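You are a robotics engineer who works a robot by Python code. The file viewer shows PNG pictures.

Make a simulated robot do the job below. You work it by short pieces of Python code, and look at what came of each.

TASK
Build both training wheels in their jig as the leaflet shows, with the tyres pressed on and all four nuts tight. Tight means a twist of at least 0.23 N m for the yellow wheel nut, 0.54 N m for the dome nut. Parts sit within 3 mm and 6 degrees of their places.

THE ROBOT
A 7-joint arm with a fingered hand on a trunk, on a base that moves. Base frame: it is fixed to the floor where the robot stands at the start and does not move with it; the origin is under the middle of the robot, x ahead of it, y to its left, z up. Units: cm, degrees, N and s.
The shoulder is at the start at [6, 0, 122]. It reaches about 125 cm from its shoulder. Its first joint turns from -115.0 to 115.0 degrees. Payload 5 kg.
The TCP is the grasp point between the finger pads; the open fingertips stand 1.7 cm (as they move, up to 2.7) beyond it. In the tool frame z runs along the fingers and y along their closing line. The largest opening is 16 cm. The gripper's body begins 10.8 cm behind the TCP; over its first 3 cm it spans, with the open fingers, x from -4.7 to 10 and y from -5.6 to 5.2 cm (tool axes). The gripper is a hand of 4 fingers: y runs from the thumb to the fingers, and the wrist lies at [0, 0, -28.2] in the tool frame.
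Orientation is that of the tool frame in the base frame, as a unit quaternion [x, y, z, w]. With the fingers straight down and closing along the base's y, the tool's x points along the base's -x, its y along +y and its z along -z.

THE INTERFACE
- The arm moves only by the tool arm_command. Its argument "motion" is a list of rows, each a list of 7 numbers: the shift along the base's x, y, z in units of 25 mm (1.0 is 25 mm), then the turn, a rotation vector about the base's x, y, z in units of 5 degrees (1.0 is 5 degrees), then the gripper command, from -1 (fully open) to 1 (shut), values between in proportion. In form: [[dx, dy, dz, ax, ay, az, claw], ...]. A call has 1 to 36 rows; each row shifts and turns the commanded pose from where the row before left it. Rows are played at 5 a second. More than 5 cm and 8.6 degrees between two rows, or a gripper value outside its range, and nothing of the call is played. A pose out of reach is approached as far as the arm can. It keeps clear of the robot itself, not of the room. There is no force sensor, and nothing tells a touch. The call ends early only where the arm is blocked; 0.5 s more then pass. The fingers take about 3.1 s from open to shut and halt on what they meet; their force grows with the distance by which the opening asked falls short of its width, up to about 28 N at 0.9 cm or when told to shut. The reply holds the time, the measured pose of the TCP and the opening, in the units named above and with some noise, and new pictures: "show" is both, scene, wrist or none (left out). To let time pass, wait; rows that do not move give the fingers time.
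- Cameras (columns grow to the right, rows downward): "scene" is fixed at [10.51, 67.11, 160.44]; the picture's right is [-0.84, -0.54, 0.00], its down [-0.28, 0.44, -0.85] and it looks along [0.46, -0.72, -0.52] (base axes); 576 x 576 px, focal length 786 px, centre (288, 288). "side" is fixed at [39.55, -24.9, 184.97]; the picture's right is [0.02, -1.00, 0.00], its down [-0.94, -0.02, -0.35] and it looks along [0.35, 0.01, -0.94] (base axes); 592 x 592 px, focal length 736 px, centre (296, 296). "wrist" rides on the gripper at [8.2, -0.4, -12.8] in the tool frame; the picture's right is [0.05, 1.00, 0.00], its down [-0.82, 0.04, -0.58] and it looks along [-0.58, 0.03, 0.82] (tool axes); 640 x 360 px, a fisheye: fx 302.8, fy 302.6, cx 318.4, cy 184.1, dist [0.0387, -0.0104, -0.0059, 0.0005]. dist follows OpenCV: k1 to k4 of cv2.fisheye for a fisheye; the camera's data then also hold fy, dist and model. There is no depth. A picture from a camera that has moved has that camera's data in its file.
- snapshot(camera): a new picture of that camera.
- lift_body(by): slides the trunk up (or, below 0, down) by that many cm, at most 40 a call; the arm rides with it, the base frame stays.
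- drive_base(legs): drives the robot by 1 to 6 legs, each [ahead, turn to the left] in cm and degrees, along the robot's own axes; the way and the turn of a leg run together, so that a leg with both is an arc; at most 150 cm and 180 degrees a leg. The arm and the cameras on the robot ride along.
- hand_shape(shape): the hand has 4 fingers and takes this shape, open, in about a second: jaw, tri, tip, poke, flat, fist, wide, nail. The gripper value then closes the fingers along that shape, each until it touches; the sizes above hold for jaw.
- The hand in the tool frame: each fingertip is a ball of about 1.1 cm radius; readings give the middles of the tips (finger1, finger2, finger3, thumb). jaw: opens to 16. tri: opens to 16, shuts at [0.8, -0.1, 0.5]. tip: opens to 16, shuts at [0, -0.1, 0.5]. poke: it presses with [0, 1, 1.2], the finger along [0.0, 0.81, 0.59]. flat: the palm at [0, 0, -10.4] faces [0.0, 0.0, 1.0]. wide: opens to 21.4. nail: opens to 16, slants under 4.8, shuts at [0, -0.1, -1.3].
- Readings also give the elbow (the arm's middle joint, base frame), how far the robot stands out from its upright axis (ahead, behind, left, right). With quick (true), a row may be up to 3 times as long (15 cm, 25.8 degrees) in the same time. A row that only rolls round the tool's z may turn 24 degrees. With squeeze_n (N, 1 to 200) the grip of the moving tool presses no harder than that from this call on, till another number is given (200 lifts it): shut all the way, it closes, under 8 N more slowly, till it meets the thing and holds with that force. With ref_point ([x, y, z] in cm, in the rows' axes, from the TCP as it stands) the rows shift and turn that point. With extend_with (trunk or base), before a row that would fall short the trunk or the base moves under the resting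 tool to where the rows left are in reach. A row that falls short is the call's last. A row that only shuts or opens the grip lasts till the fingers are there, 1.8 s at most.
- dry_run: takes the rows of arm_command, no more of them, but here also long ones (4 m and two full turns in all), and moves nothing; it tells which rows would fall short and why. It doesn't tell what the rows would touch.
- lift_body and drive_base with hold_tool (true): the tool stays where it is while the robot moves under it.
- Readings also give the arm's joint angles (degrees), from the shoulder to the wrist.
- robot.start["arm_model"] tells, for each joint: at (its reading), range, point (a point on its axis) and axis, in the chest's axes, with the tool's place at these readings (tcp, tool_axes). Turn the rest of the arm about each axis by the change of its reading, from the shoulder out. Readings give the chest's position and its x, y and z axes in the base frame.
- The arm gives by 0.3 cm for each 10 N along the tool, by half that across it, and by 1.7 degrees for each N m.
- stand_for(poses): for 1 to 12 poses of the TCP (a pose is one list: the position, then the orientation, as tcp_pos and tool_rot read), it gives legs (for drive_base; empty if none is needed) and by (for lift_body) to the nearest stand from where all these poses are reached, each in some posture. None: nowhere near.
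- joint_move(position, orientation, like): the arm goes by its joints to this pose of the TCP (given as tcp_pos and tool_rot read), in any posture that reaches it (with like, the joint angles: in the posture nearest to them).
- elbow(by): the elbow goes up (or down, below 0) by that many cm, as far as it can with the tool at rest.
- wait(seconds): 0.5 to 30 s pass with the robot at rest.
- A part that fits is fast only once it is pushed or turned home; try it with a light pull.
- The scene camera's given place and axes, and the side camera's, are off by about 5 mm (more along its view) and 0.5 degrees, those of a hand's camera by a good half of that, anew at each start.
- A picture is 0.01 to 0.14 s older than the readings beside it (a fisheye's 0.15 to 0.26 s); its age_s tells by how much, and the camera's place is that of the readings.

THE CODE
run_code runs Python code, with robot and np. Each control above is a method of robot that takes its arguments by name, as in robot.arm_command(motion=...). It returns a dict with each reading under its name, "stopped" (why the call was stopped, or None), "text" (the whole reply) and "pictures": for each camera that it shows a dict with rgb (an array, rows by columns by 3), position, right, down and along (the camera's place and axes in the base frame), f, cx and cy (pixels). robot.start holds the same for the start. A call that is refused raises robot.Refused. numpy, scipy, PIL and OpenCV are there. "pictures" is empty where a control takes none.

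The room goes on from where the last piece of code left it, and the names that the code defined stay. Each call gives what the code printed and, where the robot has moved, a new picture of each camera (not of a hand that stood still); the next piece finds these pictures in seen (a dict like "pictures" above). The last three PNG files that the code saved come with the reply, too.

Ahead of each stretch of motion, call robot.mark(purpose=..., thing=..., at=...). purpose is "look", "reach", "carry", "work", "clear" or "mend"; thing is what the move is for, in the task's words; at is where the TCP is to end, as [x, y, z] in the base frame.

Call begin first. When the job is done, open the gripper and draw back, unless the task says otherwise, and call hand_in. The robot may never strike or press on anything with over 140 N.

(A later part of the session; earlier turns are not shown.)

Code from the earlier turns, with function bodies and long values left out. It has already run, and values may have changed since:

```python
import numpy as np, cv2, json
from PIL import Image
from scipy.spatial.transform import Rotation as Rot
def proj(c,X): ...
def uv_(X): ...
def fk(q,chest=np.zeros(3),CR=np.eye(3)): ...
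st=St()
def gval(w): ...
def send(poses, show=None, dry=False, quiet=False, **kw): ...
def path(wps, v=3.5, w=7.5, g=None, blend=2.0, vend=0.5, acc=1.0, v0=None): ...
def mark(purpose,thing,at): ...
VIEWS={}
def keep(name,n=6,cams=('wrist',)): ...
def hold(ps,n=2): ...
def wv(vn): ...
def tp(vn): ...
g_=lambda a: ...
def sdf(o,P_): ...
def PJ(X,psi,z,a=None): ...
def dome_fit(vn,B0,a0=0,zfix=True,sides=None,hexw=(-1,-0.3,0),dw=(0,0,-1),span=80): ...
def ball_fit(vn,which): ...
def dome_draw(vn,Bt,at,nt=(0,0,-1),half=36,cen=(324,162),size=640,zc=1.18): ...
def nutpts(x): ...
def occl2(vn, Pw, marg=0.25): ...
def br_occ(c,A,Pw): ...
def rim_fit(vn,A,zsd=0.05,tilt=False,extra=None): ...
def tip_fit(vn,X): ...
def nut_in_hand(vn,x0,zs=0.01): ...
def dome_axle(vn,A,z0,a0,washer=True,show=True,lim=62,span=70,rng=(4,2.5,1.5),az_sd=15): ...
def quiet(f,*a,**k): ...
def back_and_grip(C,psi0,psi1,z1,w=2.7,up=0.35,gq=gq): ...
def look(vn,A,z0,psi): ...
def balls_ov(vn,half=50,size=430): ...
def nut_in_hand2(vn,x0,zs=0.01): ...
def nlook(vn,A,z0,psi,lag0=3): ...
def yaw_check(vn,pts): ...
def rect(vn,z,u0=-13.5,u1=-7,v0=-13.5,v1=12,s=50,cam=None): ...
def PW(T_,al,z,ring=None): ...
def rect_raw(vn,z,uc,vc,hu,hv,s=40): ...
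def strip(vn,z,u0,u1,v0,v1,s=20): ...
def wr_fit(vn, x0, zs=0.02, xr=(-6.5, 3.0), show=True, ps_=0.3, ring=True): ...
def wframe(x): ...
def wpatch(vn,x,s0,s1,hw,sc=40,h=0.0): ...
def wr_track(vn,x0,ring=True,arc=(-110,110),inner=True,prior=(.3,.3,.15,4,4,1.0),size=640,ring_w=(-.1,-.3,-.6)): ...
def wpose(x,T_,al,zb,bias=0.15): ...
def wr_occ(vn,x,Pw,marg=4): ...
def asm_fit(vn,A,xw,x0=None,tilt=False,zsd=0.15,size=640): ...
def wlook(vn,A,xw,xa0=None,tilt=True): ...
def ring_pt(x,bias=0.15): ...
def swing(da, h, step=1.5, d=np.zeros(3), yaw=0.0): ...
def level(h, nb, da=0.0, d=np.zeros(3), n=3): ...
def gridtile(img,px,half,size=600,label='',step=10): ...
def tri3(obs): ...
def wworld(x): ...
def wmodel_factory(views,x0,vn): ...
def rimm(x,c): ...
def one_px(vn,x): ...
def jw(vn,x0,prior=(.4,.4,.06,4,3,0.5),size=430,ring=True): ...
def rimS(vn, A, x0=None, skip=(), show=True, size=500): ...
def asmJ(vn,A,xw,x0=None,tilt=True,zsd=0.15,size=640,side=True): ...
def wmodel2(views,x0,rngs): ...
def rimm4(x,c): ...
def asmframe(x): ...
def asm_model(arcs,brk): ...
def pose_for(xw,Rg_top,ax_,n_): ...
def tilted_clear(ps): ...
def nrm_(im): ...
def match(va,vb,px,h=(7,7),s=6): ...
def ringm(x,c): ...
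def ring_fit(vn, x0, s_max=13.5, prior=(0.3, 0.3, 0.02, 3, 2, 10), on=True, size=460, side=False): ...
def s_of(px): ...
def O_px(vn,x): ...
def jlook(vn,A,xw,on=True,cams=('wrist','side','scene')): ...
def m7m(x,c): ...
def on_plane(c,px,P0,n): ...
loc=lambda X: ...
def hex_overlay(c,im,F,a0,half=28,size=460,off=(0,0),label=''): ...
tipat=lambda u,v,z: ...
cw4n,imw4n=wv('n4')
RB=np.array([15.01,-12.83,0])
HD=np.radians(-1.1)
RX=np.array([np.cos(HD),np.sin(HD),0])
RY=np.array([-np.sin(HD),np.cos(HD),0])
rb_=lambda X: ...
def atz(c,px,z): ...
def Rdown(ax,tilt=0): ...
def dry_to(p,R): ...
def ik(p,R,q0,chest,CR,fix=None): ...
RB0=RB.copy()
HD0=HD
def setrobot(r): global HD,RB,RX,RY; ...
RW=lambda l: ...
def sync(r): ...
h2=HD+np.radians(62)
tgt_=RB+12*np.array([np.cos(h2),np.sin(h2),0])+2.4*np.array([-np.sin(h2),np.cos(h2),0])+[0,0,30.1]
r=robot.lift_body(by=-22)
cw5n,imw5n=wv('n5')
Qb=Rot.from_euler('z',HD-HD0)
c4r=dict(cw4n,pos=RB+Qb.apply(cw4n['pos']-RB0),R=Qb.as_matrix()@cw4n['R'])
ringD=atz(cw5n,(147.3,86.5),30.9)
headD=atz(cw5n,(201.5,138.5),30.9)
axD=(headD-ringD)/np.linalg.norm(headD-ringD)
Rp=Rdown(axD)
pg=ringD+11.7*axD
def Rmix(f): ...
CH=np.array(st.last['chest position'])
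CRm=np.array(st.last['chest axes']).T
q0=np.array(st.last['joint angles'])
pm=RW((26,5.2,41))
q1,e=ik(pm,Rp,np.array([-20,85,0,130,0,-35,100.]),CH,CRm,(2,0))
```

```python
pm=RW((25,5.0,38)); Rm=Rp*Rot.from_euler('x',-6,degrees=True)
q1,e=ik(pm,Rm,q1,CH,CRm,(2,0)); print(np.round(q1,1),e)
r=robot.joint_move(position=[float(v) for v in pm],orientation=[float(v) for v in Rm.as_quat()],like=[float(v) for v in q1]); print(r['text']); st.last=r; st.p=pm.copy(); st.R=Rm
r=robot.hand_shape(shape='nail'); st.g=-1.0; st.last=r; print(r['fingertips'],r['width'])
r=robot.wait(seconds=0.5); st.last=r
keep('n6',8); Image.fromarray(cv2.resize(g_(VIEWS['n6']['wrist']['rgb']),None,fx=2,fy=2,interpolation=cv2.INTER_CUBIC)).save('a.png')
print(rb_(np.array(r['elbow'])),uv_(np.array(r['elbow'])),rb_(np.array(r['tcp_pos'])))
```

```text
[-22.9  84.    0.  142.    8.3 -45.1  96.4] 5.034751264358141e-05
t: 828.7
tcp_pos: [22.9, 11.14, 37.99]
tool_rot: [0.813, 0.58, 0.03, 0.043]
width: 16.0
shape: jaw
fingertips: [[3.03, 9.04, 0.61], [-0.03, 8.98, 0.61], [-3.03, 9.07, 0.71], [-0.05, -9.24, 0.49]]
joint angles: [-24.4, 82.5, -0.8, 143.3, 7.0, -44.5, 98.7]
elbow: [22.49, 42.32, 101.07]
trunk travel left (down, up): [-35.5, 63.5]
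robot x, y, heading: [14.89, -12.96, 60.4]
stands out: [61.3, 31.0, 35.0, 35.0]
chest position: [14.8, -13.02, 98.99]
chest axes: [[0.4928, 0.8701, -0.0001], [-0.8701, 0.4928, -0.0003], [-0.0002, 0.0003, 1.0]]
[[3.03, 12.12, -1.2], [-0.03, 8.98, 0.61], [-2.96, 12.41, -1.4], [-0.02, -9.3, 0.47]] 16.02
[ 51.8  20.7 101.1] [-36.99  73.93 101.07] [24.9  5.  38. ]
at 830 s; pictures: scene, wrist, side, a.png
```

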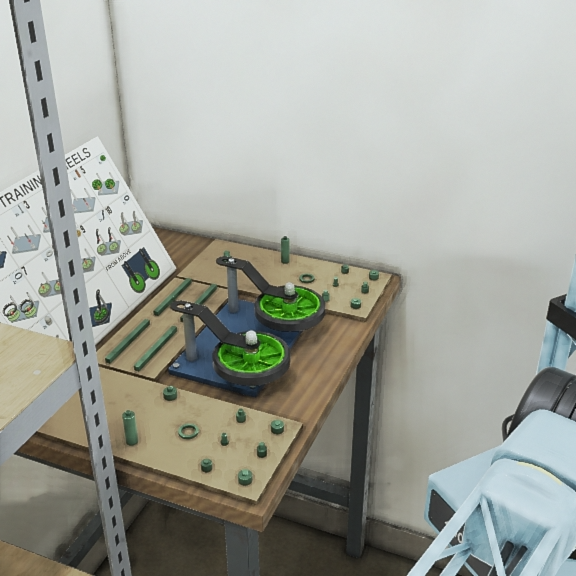

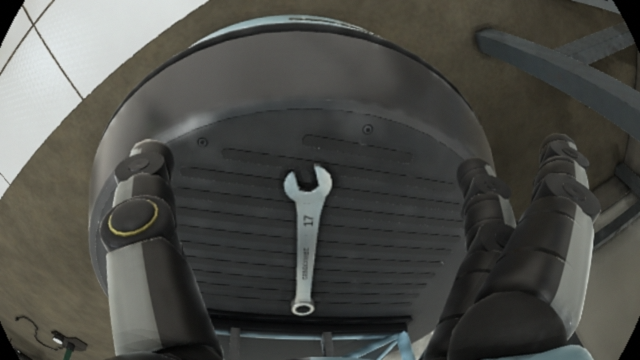

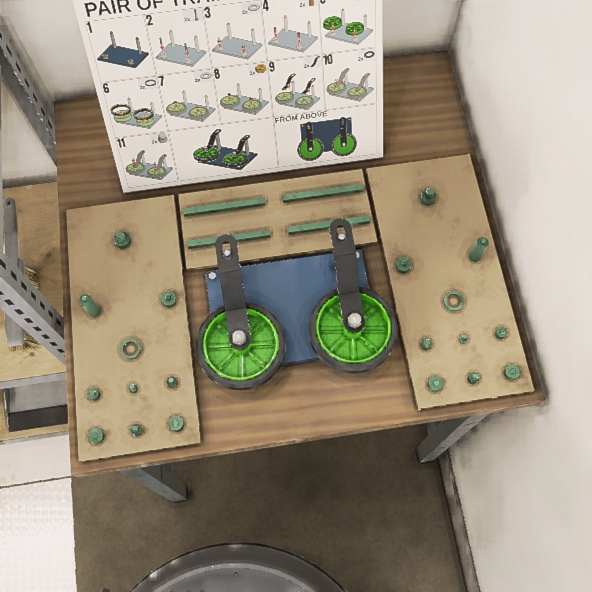

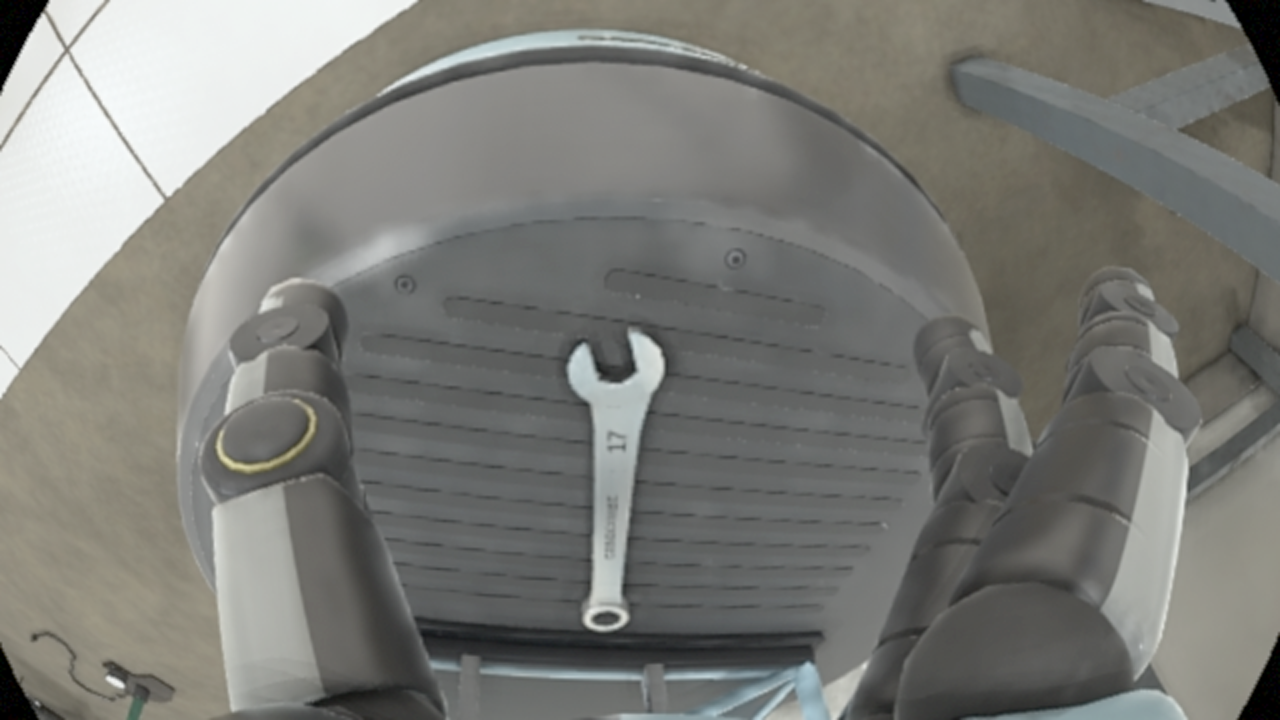

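```python
cw6n,imw6n=wv('n6')
Image.fromarray(np.hstack([gridtile(g_(imw6n),(308,195),40,600,'n6'),gridtile(g_(imw6n),(304,290),40,600,'n6')])).save('a.png')
X,rs=tri3([(cw6n,(302.5,308.5)),(cw5n,(147.2,85.8))]); print('ring top',rb_(X),X[2],rs)
X1,rs=tri3([(cw6n,(308.4,224.0)),(cw5n,(188.3,126.0))]); print('1',rb_(X1),X1[2],rs,np.linalg.norm(X1-X))
for z in (30.4,30.7,31.0,31.3):
    a=atz(cw6n,(302.5,308.5),z); b=atz(cw6n,(308.4,224.0),z-0.3); print(z,np.linalg.norm(a-b).round(2),rb_(a),rb_(b))
for k in ('g1','g2','g3'):
    print(k,uv_(VIEWS[k]['cmd']),np.round(VIEWS[k]['R'].inv().apply([0,0,-1]),3),VIEWS[k]['r']['fingertips'])
```

```text
ring top [ 0.7  0.4 30.8] 30.777271841230654 [[0.0, 0.0], [0.0, -0.0]]
1 [14.3  2.7 30. ] 30.044461715592316 [[-0.6, -0.2], [-0.2, 0.1]] 13.813098001149907
30.4 14.44 [ 0.1  0.3 30.4] [14.3  2.6 30.1]
30.7 14.23 [ 0.6  0.4 30.7] [14.6  2.7 30.4]
31.0 14.01 [ 1.1  0.5 31. ] [14.9  2.8 30.7]
31.3 13.79 [ 1.5  0.6 31.3] [15.1  2.9 31. ]
g1 [-10.64  -0.3   84.6 ] [0. 0. 1.] [[3.01, 12.57, -1.54], [0.07, 2.57, -1.18], [-3.0, 12.43, -1.51], [0.0, -2.74, -1.34]]
g2 [-10.54  -0.35  80.1 ] [0. 0. 1.] [[3.01, 12.57, -1.54], [0.07, 2.57, -1.18], [-3.0, 12.43, -1.51], [0.0, -2.74, -1.34]]
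g3 [-10.54  -0.35  80.1 ] [0. 0. 1.] [[3.01, 11.51, -0.74], [0.06, 1.37, -1.26], [-3.0, 11.6, -0.8], [-0.01, -2.0, -1.46]]
at 830 s; pictures: a.png
```

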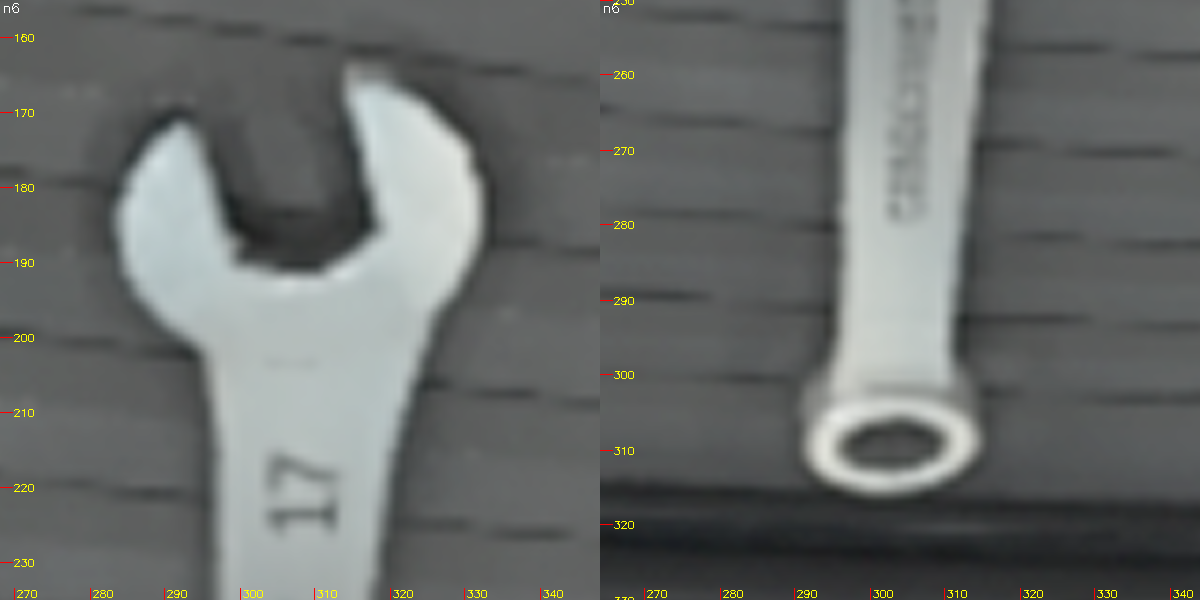

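```python
print({k:VIEWS[k]['r']['fingertips'][0] for k in ('g3','g4','g5','g6','g12_8','g13_3')})
ringD=atz(cw6n,(302.5,308.5),30.9); oneD=atz(cw6n,(308.4,224.0),30.6); axD=(oneD-ringD)*[1,1,0]; axD/=np.linalg.norm(axD)
Rp=Rdown(axD)*Rot.from_euler('x',-2,degrees=True)
pg=oneD+(11.7-14.08)*axD; pg[2]=0; pg=pg-Rp.apply([0,-0.15,0])*[1,1,0]; ppre=pg+[0,0,33.7]
print(rb_(ppre))
N=14; ps=[]; rv=(Rp*st.R.inv()).as_rotvec()
for i in range(1,N+1):
    f=i/N; s=f*f*(3-2*f); p=st.p+(ppre-st.p)*s; ps.append((p,Rot.from_rotvec(rv*s)*st.R,gval(16+(2.9-16)*min(1,f*1.05))))
t=send(ps,dry=True); print(t[:200]); assert t.startswith('every row')
r=send(hold(ps,3),show='wrist'); print(r['fingertips'],r['chest position'],rb_(np.array(r['elbow'])))
keep('n7',8); Image.fromarray(cv2.resize(g_(VIEWS['n7']['wrist']['rgb']),None,fx=2,fy=2,interpolation=cv2.INTER_CUBIC)).save('a.png')
```

```text
{'g3': [3.01, 11.51, -0.74], 'g4': [2.95, 11.06, -0.42], 'g5': [2.92, 9.62, 0.43], 'g6': [2.97, 9.44, 0.56], 'g12_8': [2.97, 9.44, 0.56], 'g13_3': [3.02, 9.51, 0.42]}
[12.5  2.2 33.7]
every row is in reach
fingertips at the last pose, as now bent (base frame): [[31.7, -2.5, 35.6], [27.6, -4.2, 33.4], [29.6, -8.1, 35.4], [10.5, 2.1, 32.9]]
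t 833.6 stop None bench [-47.84  31.77  33.74] err [-0.21 -0.03  0.04] rerr [-0.06  0.1   0.03] w 2.91 q [-22.1, 102.8, 0.9, 144.1, 3.0, -66.6, 101.4] elbow [-36.07  71.2   84.  ]
[[3.06, 12.5, -1.48], [-0.04, 2.28, -1.27], [-2.96, 12.24, -1.2], [0.0, -2.9, -1.3]] [14.84, -12.96, 99.26] [50.3 18.3 84. ]
at 834 s; pictures: scene, wrist, side, a.png
```

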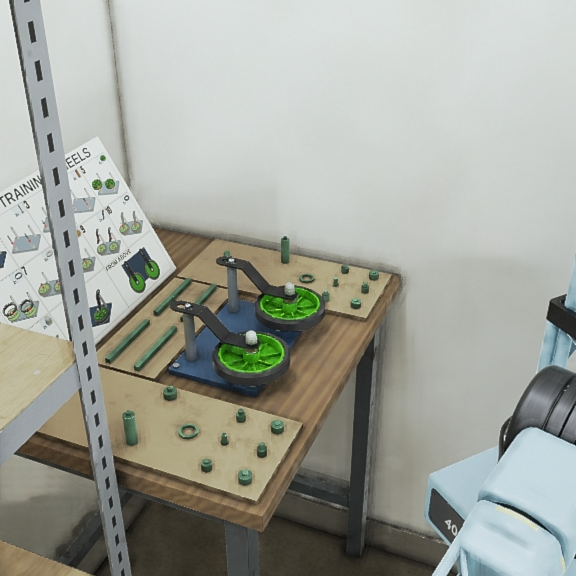

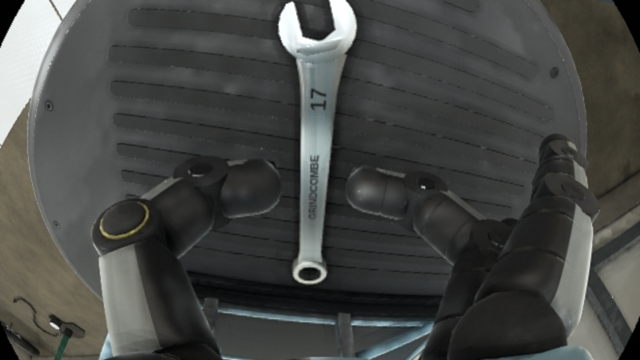

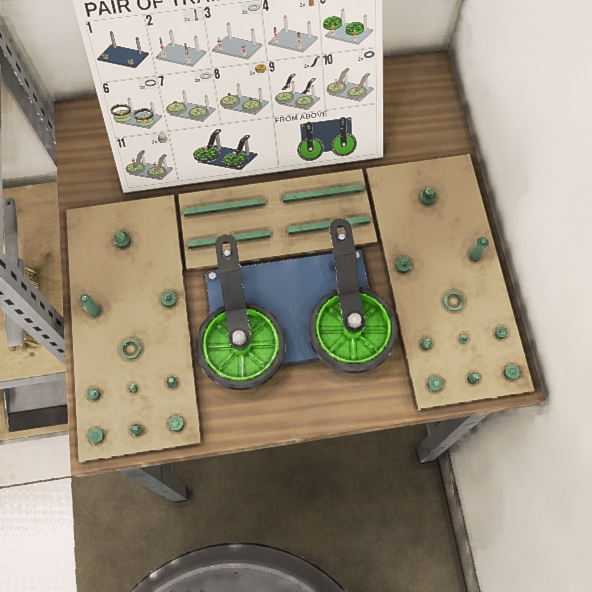

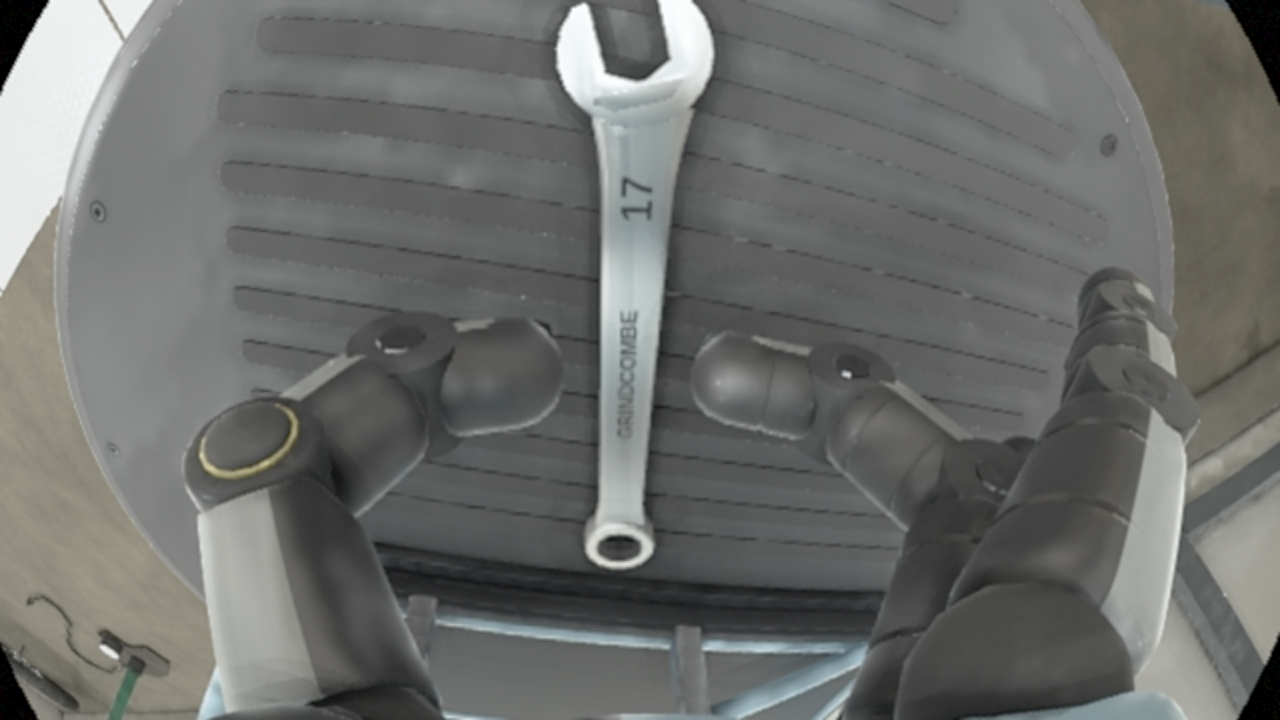

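```python
cw7n,imw7n=wv('n7'); p7n,R7n=tp('n7')
Image.fromarray(np.hstack([gridtile(g_(imw7n),(318,100),25,500,'n7'),gridtile(g_(imw7n),(310,272),25,500,'n7'),gridtile(g_(imw7n),(318,30),45,500,'n7')])).save('a.png')
X,rs=tri3([(cw6n,(302.5,308.5)),(cw7n,(309.8,272.8))]); print('ring top',rb_(X),X[2],rs)
X1,rs=tri3([(cw6n,(308.4,224.0)),(cw7n,(318.6,106.0))]); print('1',rb_(X1),X1[2],rs,np.linalg.norm(X1-X),'tool',R7n.inv().apply(X1-p7n))
print(p7n,st.p,st.last['tcp_pos'])
for z in (31.0,30.6,30.4,30.3,30.2,30.1,30.0,29.9,29.8,29.6):
    ps=[(st.p*[1,1,0]+[0,0,zz],st.R,st.g) for zz in (32,31.2,z)]; print(z,send(ps,dry=True).split('\n')[0][:160])
```

```text
ring top [ 0.7  0.4 30.8] 30.78471533192804 [[0.2, -0.1], [-0.3, 0.1]]
1 [14.8  2.8 30.7] 30.657523937609074 [[0.2, -0.0], [-0.3, 0.0]] 14.31284270968974 tool [ 2.54 -0.06  3.08]
[18.9  -1.06 33.74] [19.11 -1.03 33.7 ] [19.12, -0.95, 33.78]
31.0 every row is in reach
30.6 every row is in reach
30.4 every row is in reach
30.3 every row is in reach
30.2 every row is in reach
30.1 every row is in reach
30.0 would fall short: row 3 (row 3: the arm would meet the robot's body; short by 0.5 cm and 0.0 degrees; no clear posture reaches the last pose from here; it does 
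29.9 would fall short: row 3 (row 3: the arm would meet the robot's body; short by 0.5 cm and 0.0 degrees; no clear posture reaches the last pose from here; it does 
29.8 would fall short: row 3 (row 3: the arm would meet the robot's body; short by 0.6 cm and 0.0 degrees; no clear posture reaches the last pose from here; it does 
29.6 would fall short: row 3 (row 3: the arm would meet the robot's body; short by 0.8 cm and 0.0 degrees; no clear posture reaches the last pose from here; it does
at 834 s; pictures: scene, wrist, side, a.png
```

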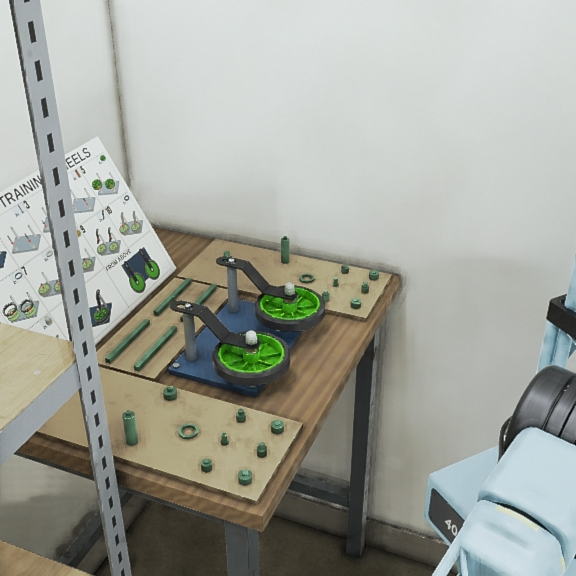

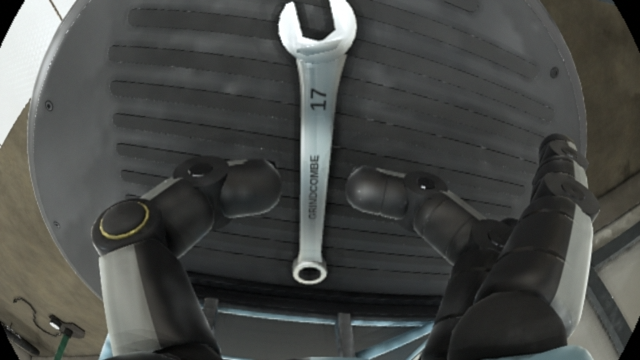

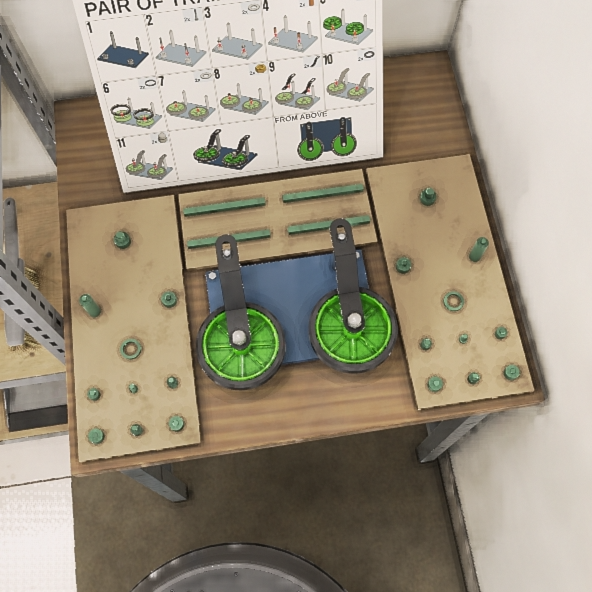

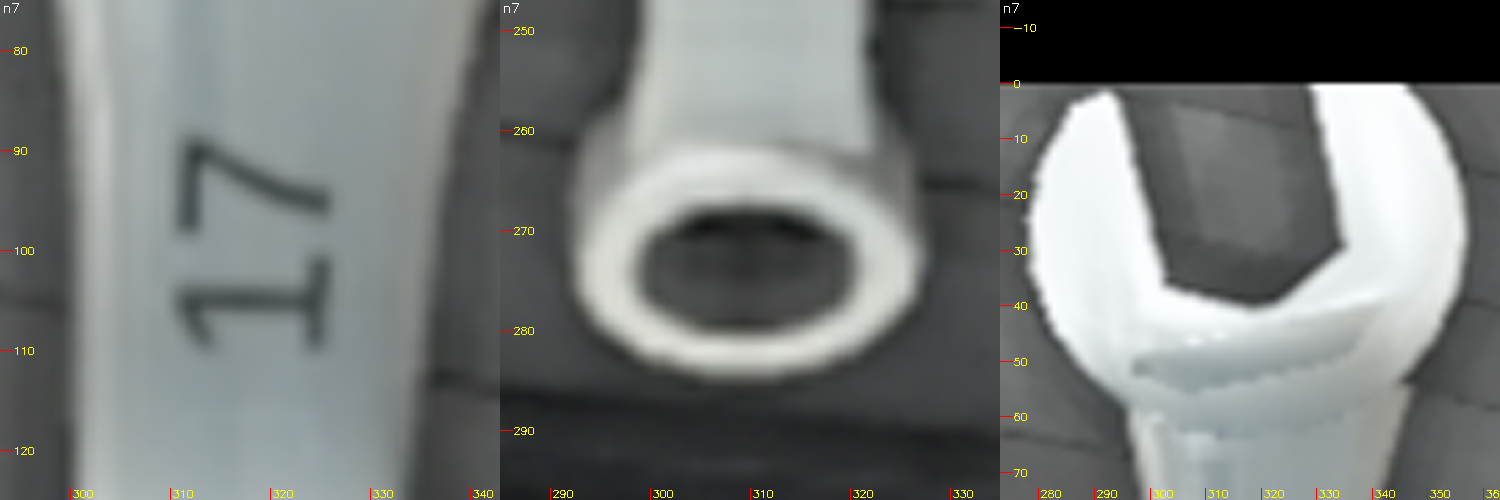

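```python
ringD=X.copy(); oneD=X1.copy(); axD=(oneD-ringD)*[1,1,0]; axD/=np.linalg.norm(axD)
G=oneD+(11.7-14.08-0.15)*axD; Rp=Rdown(axD)*Rot.from_euler('x',-2,degrees=True)
e=(p7n-st.p)*[1,1,0]*0.5
pg=(G-Rp.apply([0,-0.25,-0.4])-e)*[1,1,0]; print(pg,st.p,(Rp*st.R.inv()).as_rotvec(degrees=True))
ps=[(pg+[0,0,z],Rp,st.g) for z in (33.2,32.4,31.5,30.8,30.35,30.1)]
t=send(ps,dry=True); print(t[:100]); assert t.startswith('every row')
r=send(hold(ps,3),show='wrist'); print(r['text'])
keep('n8',8); cw8n,imw8n=wv('n8'); p8n,R8n=tp('n8'); print(p8n,'1 in tool',R8n.inv().apply(oneD-p8n),'ring',R8n.inv().apply(ringD-p8n),proj(cw8n,np.array([oneD,ringD])))
Image.fromarray(cv2.resize(g_(imw8n),None,fx=2,fy=2,interpolation=cv2.INTER_CUBIC)).save('a.png')
```

```text
[19.31 -1.15  0.  ] [19.11 -1.03 33.7 ] [-0.   -0.    0.13]
every row is in reach
fingertips at the last pose, as now bent (base frame): [[32.0, -2.6, 32.0], [2
t 835.5 stop None bench [-47.6   31.64  30.46] err [-0.15  0.    0.36] rerr [-0.04 -0.02 -0.17] w 2.95 q [-21.7, 106.0, 0.6, 138.8, 2.7, -64.5, 101.0] elbow [-36.32  70.12  81.83]
t: 835.5
tcp_pos: [19.33, -1.14, 30.33]
tool_rot: [0.82, 0.572, 0.01, 0.014]
width: 2.95
shape: nail
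fingertips: [[3.08, 12.25, -1.3], [-0.03, 2.57, -1.17], [-2.96, 12.24, -1.2], [0.0, -2.9, -1.3]]
joint angles: [-21.7, 106.0, 0.6, 138.8, 2.7, -64.5, 101.0]
elbow: [23.8, 38.68, 81.83]
joints allow a turn about the tool's z of: [80.0, -10.0]
trunk travel left (down, up): [-35.5, 63.5]
robot x, y, heading: [14.89, -12.96, 60.4]
stands out: [58.6, 31.0, 35.0, 35.0]
chest position: [14.84, -12.92, 99.88]
chest axes: [[0.4928, 0.8701, -0.0001], [-0.8701, 0.4928, -0.0001], [-0.0001, 0.0001, 1.0]]
[19.16 -1.14 30.46] 1 in tool [ 2.53 -0.22 -0.21] ring [-11.79  -0.17  -0.33] [[315.06 131.2 ]
 [306.93 306.53]]
at 836 s; pictures: scene, wrist, side, a.png
```

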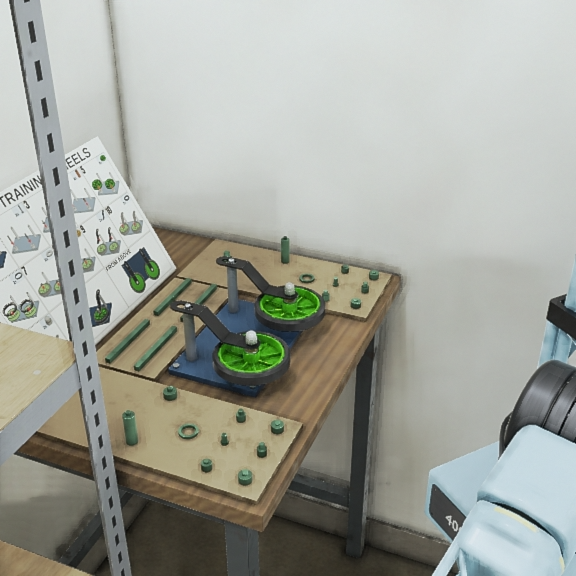

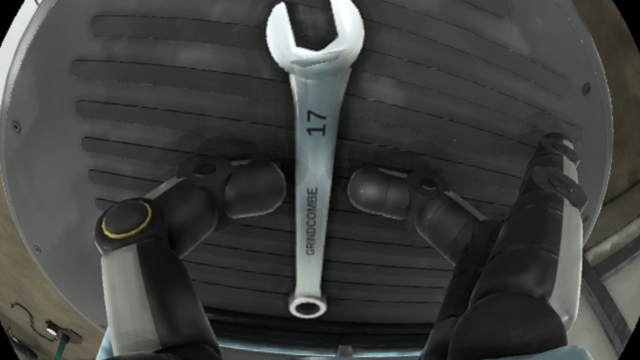

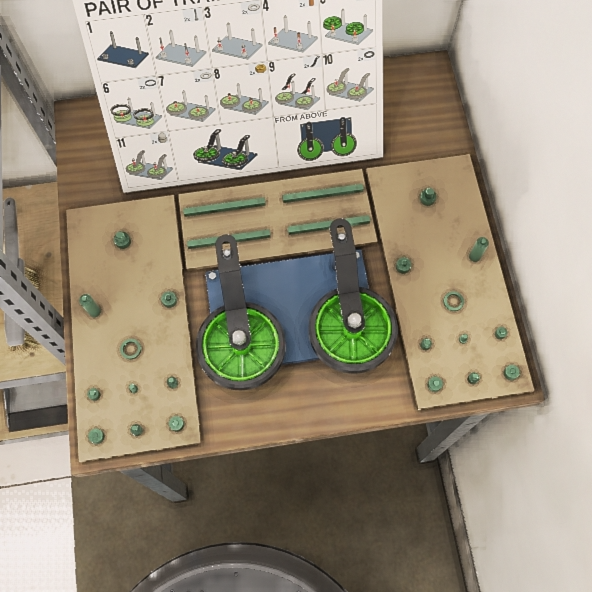

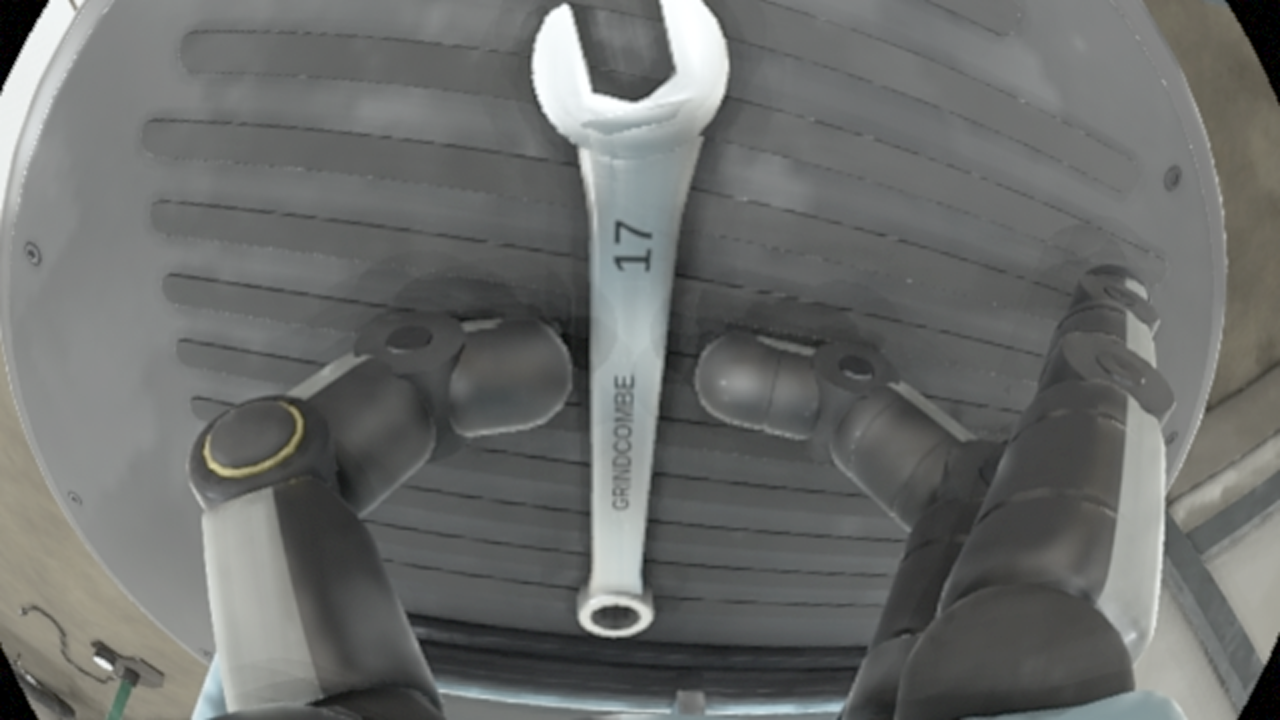

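```python
def zmin(d,R=None,lo_=24.0,hi_=30.4):
    R=R or st.R
    for it in range(7):
        z=(lo_+hi_)/2; p=st.p+axD*d
        ps=[(st.p*[1,1,0]+[0,0,31.2],st.R,st.g),(p*[1,1,0]+[0,0,31.2],R,st.g),(p*[1,1,0]+[0,0,z],R,st.g)]
        if send(ps,dry=True).startswith('every row'): hi_=z
        else: lo_=z
    return hi_
for d in (0,8,11,13,14,15,16,17,18,19,20,21):
    l=rb_(st.p+axD*d); print(d,l[:2],'r %.1f'%np.hypot(l[0],l[1]),'zmin %.2f'%zmin(d))
# the deck's visual edge
for px in ((280,112),(320,108),(360,113)):
    X_=atz(cw6n,px,29.95); print(rb_(X_),np.hypot(*rb_(X_)[:2]))
```

```text
0 [12.5  2. ] r 12.7 zmin 29.85
8 [20.3  3.3] r 20.6 zmin 29.85
11 [23.3  3.8] r 23.6 zmin 29.90
13 [25.3  4.1] r 25.6 zmin 29.90
14 [26.3  4.3] r 26.6 zmin 29.90
15 [27.2  4.5] r 27.6 zmin 29.90
16 [28.2  4.6] r 28.6 zmin 29.95
17 [29.2  4.8] r 29.6 zmin 29.95
18 [30.2  5. ] r 30.6 zmin 29.95
19 [31.2  5.1] r 31.6 zmin 29.90
20 [32.2  5.3] r 32.6 zmin 28.90
21 [33.2  5.5] r 33.7 zmin 27.05
[24.7  7.1 30. ] 25.700194551792794
[25.5  4.2 30. ] 25.843567865138127
[25.8  1.2 30. ] 25.827891900037063
at 836 s; pictures: scene, wrist, side
```

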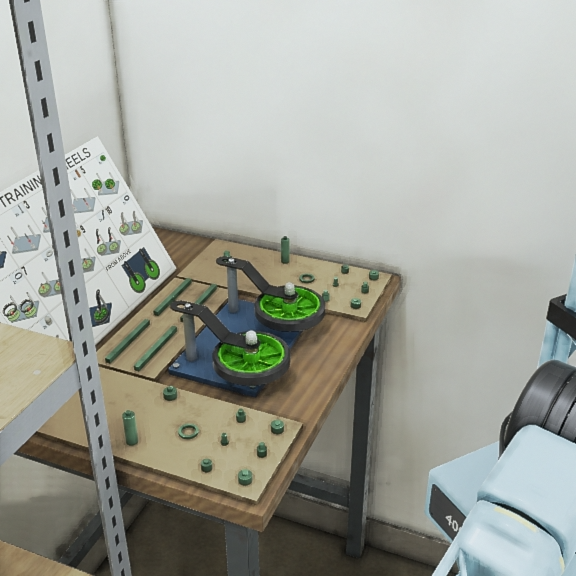

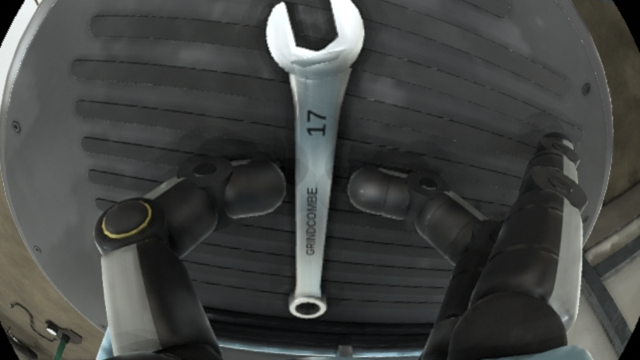

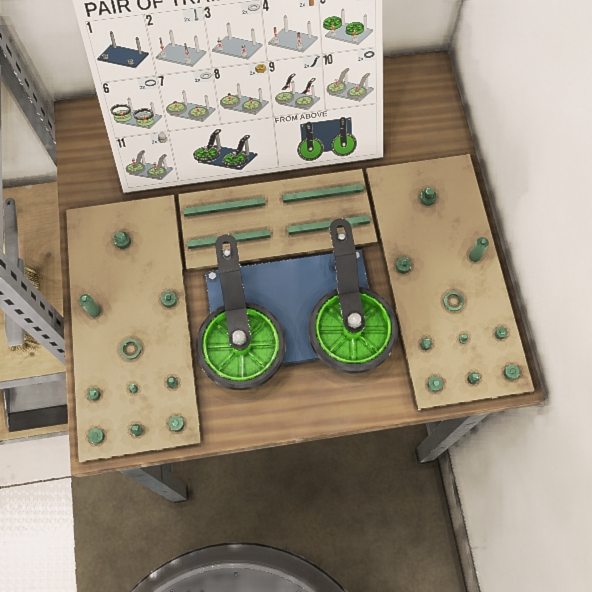

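```python
T=[]
for vn in ('g2','n8'):
    c,im=wv(vn); p,R=tp(vn); x_=-9.7 if vn=='g2' else -11.8; z_=-0.8 if vn=='g2' else -0.2
    for P_ in ([x_,-0.15,z_-0.3],[x_+14.08,-0.15,z_],[x_+17.5,-0.15,z_]):
        q=np.round(proj(c,p+R.apply(P_))); T.append(gridtile(g_(im),q,25,500,vn,10))
Image.fromarray(np.vstack([np.hstack(T[:3]),np.hstack(T[3:])])).save('a.png')
Image.fromarray(np.vstack([cv2.resize(g_(VIEWS[vn]['wrist']['rgb'])[120:260,170:470],None,fx=4,fy=4,interpolation=cv2.INTER_CUBIC) for vn in ('g2','n8')])).save('b.png')
```

```text
at 836 s; pictures: a.png, b.png
```

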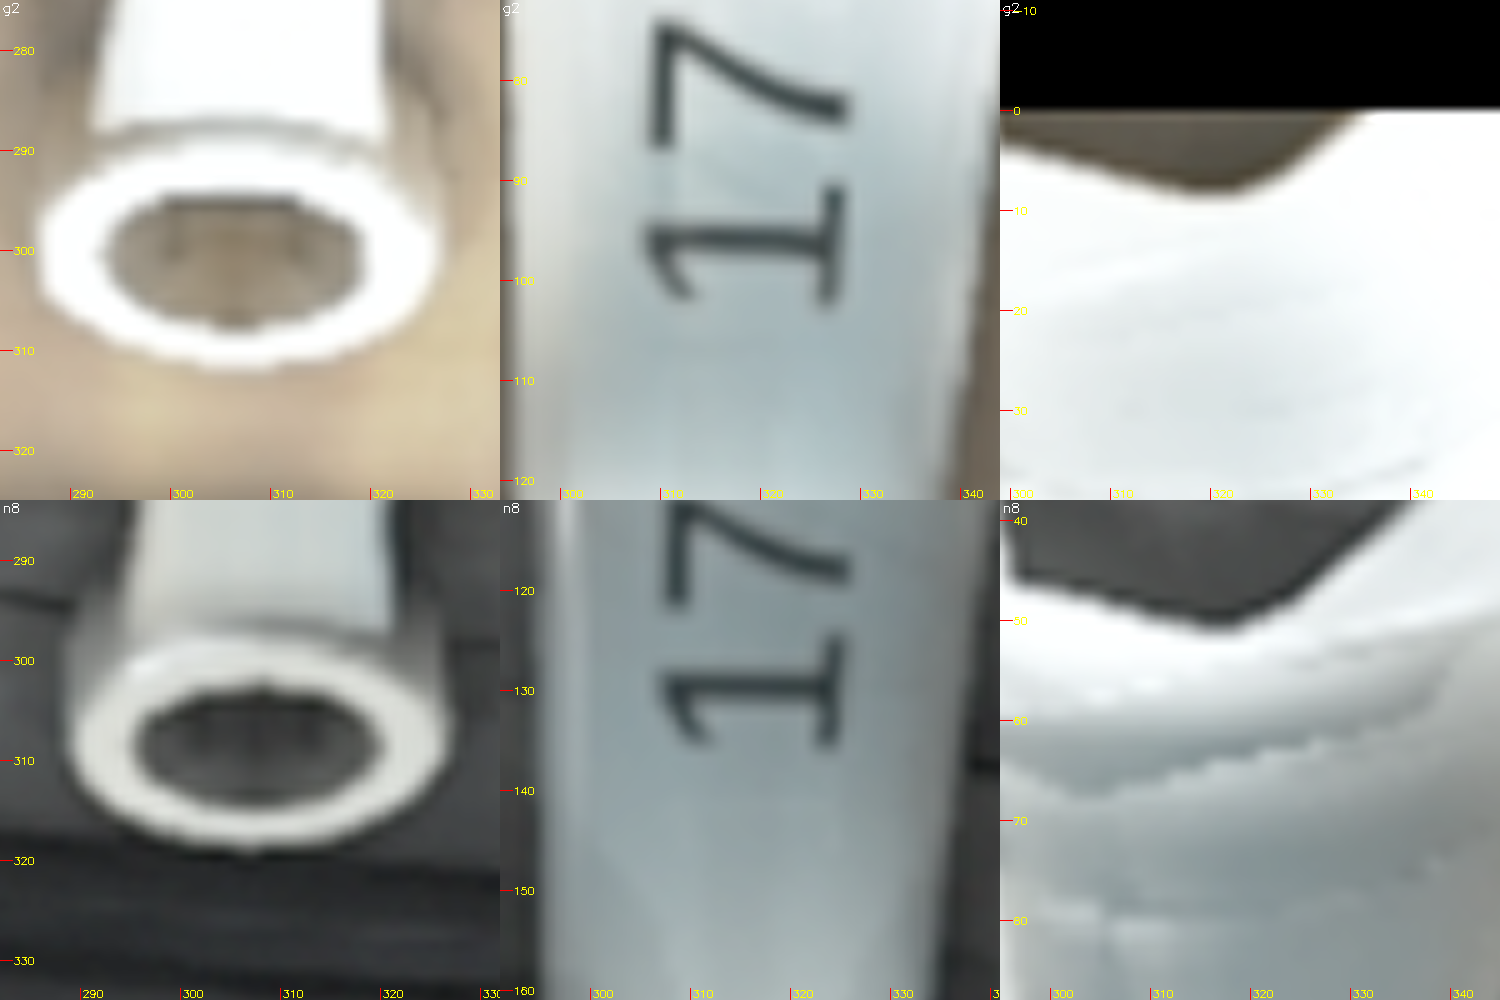

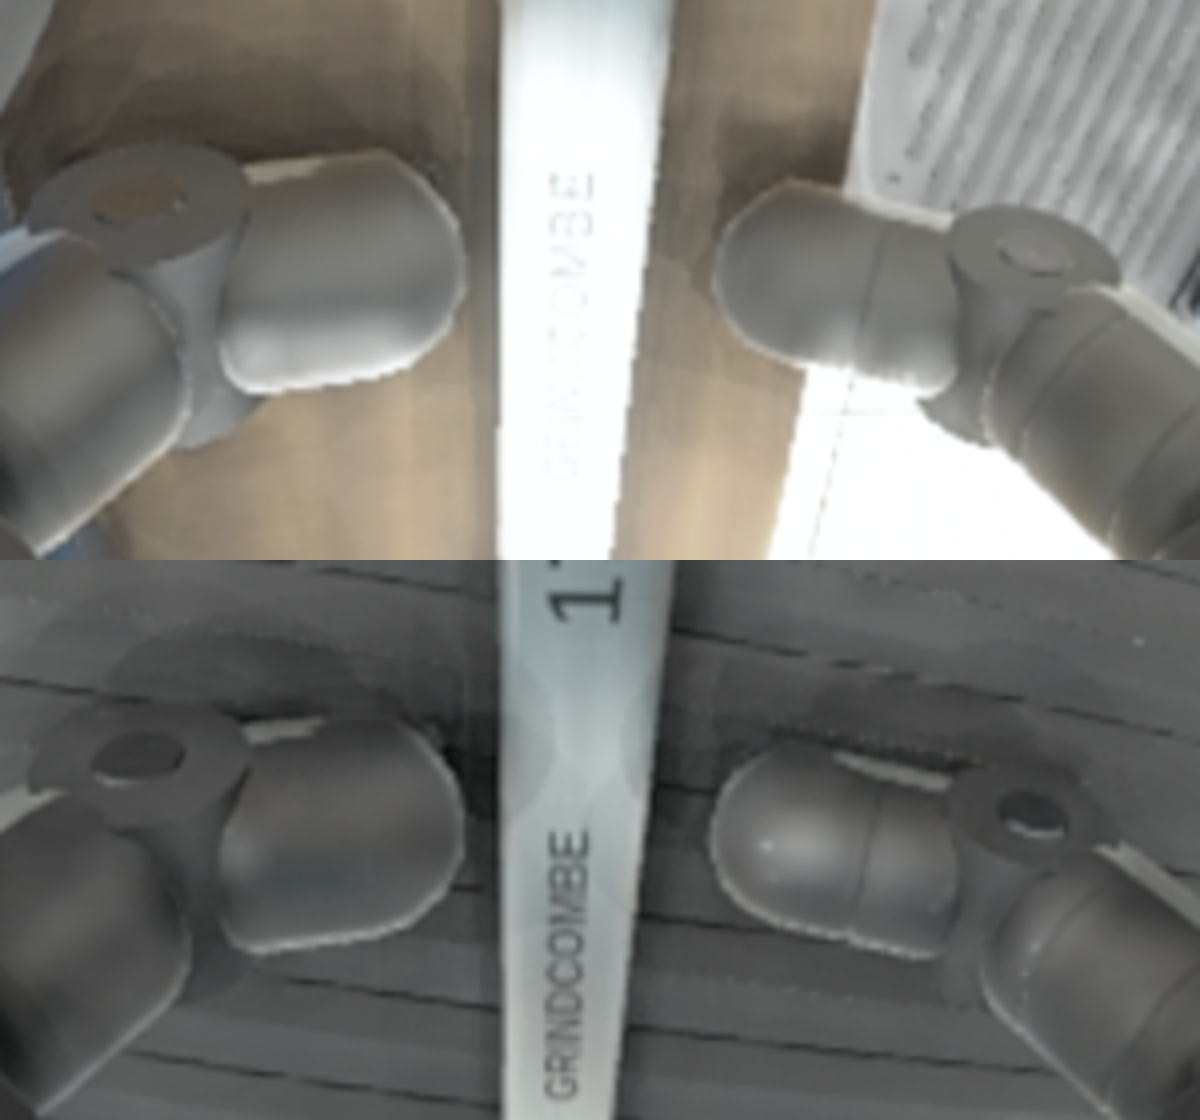

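```python
obs={'g2':((306.0,300.6),(319.0,95.8),(321,8.5)),'n8':((307.6,308.6),(316.6,129.7),(317,51.3))}
for vn,(a,b,c_) in obs.items():
    c,im=wv(vn); p,R=tp(vn)
    for dz in (-1.0,-0.8,-0.6,-0.4,-0.2):
        z=p[2]-dz; A_=atz(c,a,z+0.35); B_=atz(c,b,z); C_=atz(c,c_,z+0.12)
        print(vn,'top at',dz,'ring-1 %.2f'%np.linalg.norm(A_-B_),'1-slot %.2f'%np.linalg.norm(C_-B_),np.round(R.inv().apply(B_-p),2))
    print(np.round(R.inv().apply([0,0,-1]),4))
```

```text
g2 top at -1.0 ring-1 13.87 1-slot 3.51 [ 4.51 -0.15 -1.  ]
g2 top at -0.8 ring-1 14.11 1-slot 3.57 [ 4.44 -0.14 -0.8 ]
g2 top at -0.6 ring-1 14.35 1-slot 3.62 [ 4.37 -0.14 -0.6 ]
g2 top at -0.4 ring-1 14.59 1-slot 3.68 [ 4.31 -0.14 -0.4 ]
g2 top at -0.2 ring-1 14.84 1-slot 3.74 [ 4.24 -0.13 -0.2 ]
[-0.  0.  1.]
n8 top at -1.0 ring-1 13.40 1-slot 3.39 [ 2.98 -0.17 -1.01]
n8 top at -0.8 ring-1 13.63 1-slot 3.45 [ 2.88 -0.16 -0.81]
n8 top at -0.6 ring-1 13.87 1-slot 3.51 [ 2.79 -0.16 -0.61]
n8 top at -0.4 ring-1 14.10 1-slot 3.56 [ 2.7  -0.16 -0.41]
n8 top at -0.2 ring-1 14.34 1-slot 3.62 [ 2.61 -0.15 -0.21]
[ 0.   -0.04  1.  ]
at 836 s; pictures: none, as the robot has not moved
```

```python
r=send([(st.p,st.R,1.0)]*2,show='wrist',squeeze_n=12); print(r['fingertips'],r['tcp_pos'])
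keep('n9',8); cw9n,imw9n=wv('n9')
T=[]
for P_ in ([-11.5,-0.15,-0.7],[2.6,-0.15,-0.4],[6,-0.15,-0.5]):
    p,R=tp('n9'); q=np.round(proj(cw9n,p+R.apply(P_))); T.append(gridtile(g_(imw9n),q,25,500,'n9',10))
Image.fromarray(np.hstack(T)).save('a.png')
Image.fromarray(np.vstack([cv2.resize(g_(VIEWS[vn]['wrist']['rgb'])[120:260,170:470],None,fx=4,fy=4,interpolation=cv2.INTER_CUBIC) for vn in ('g3','n9')])).save('b.png')
```

```text
t 837.6 stop None bench [-47.59  31.64  30.49] err [-0.13  0.    0.39] rerr [-0.04 -0.09 -0.15] w 0.78 q [-21.7, 106.0, 0.6, 138.9, 2.8, -64.6, 101.0] elbow [-36.32  70.12  81.83]
[[3.04, 10.76, -0.02], [-0.01, 1.42, -1.11], [-2.98, 10.9, -0.23], [-0.08, -2.0, -1.36]] [19.35, -1.15, 30.36]
at 838 s; pictures: scene, wrist, side, a.png, b.png
```

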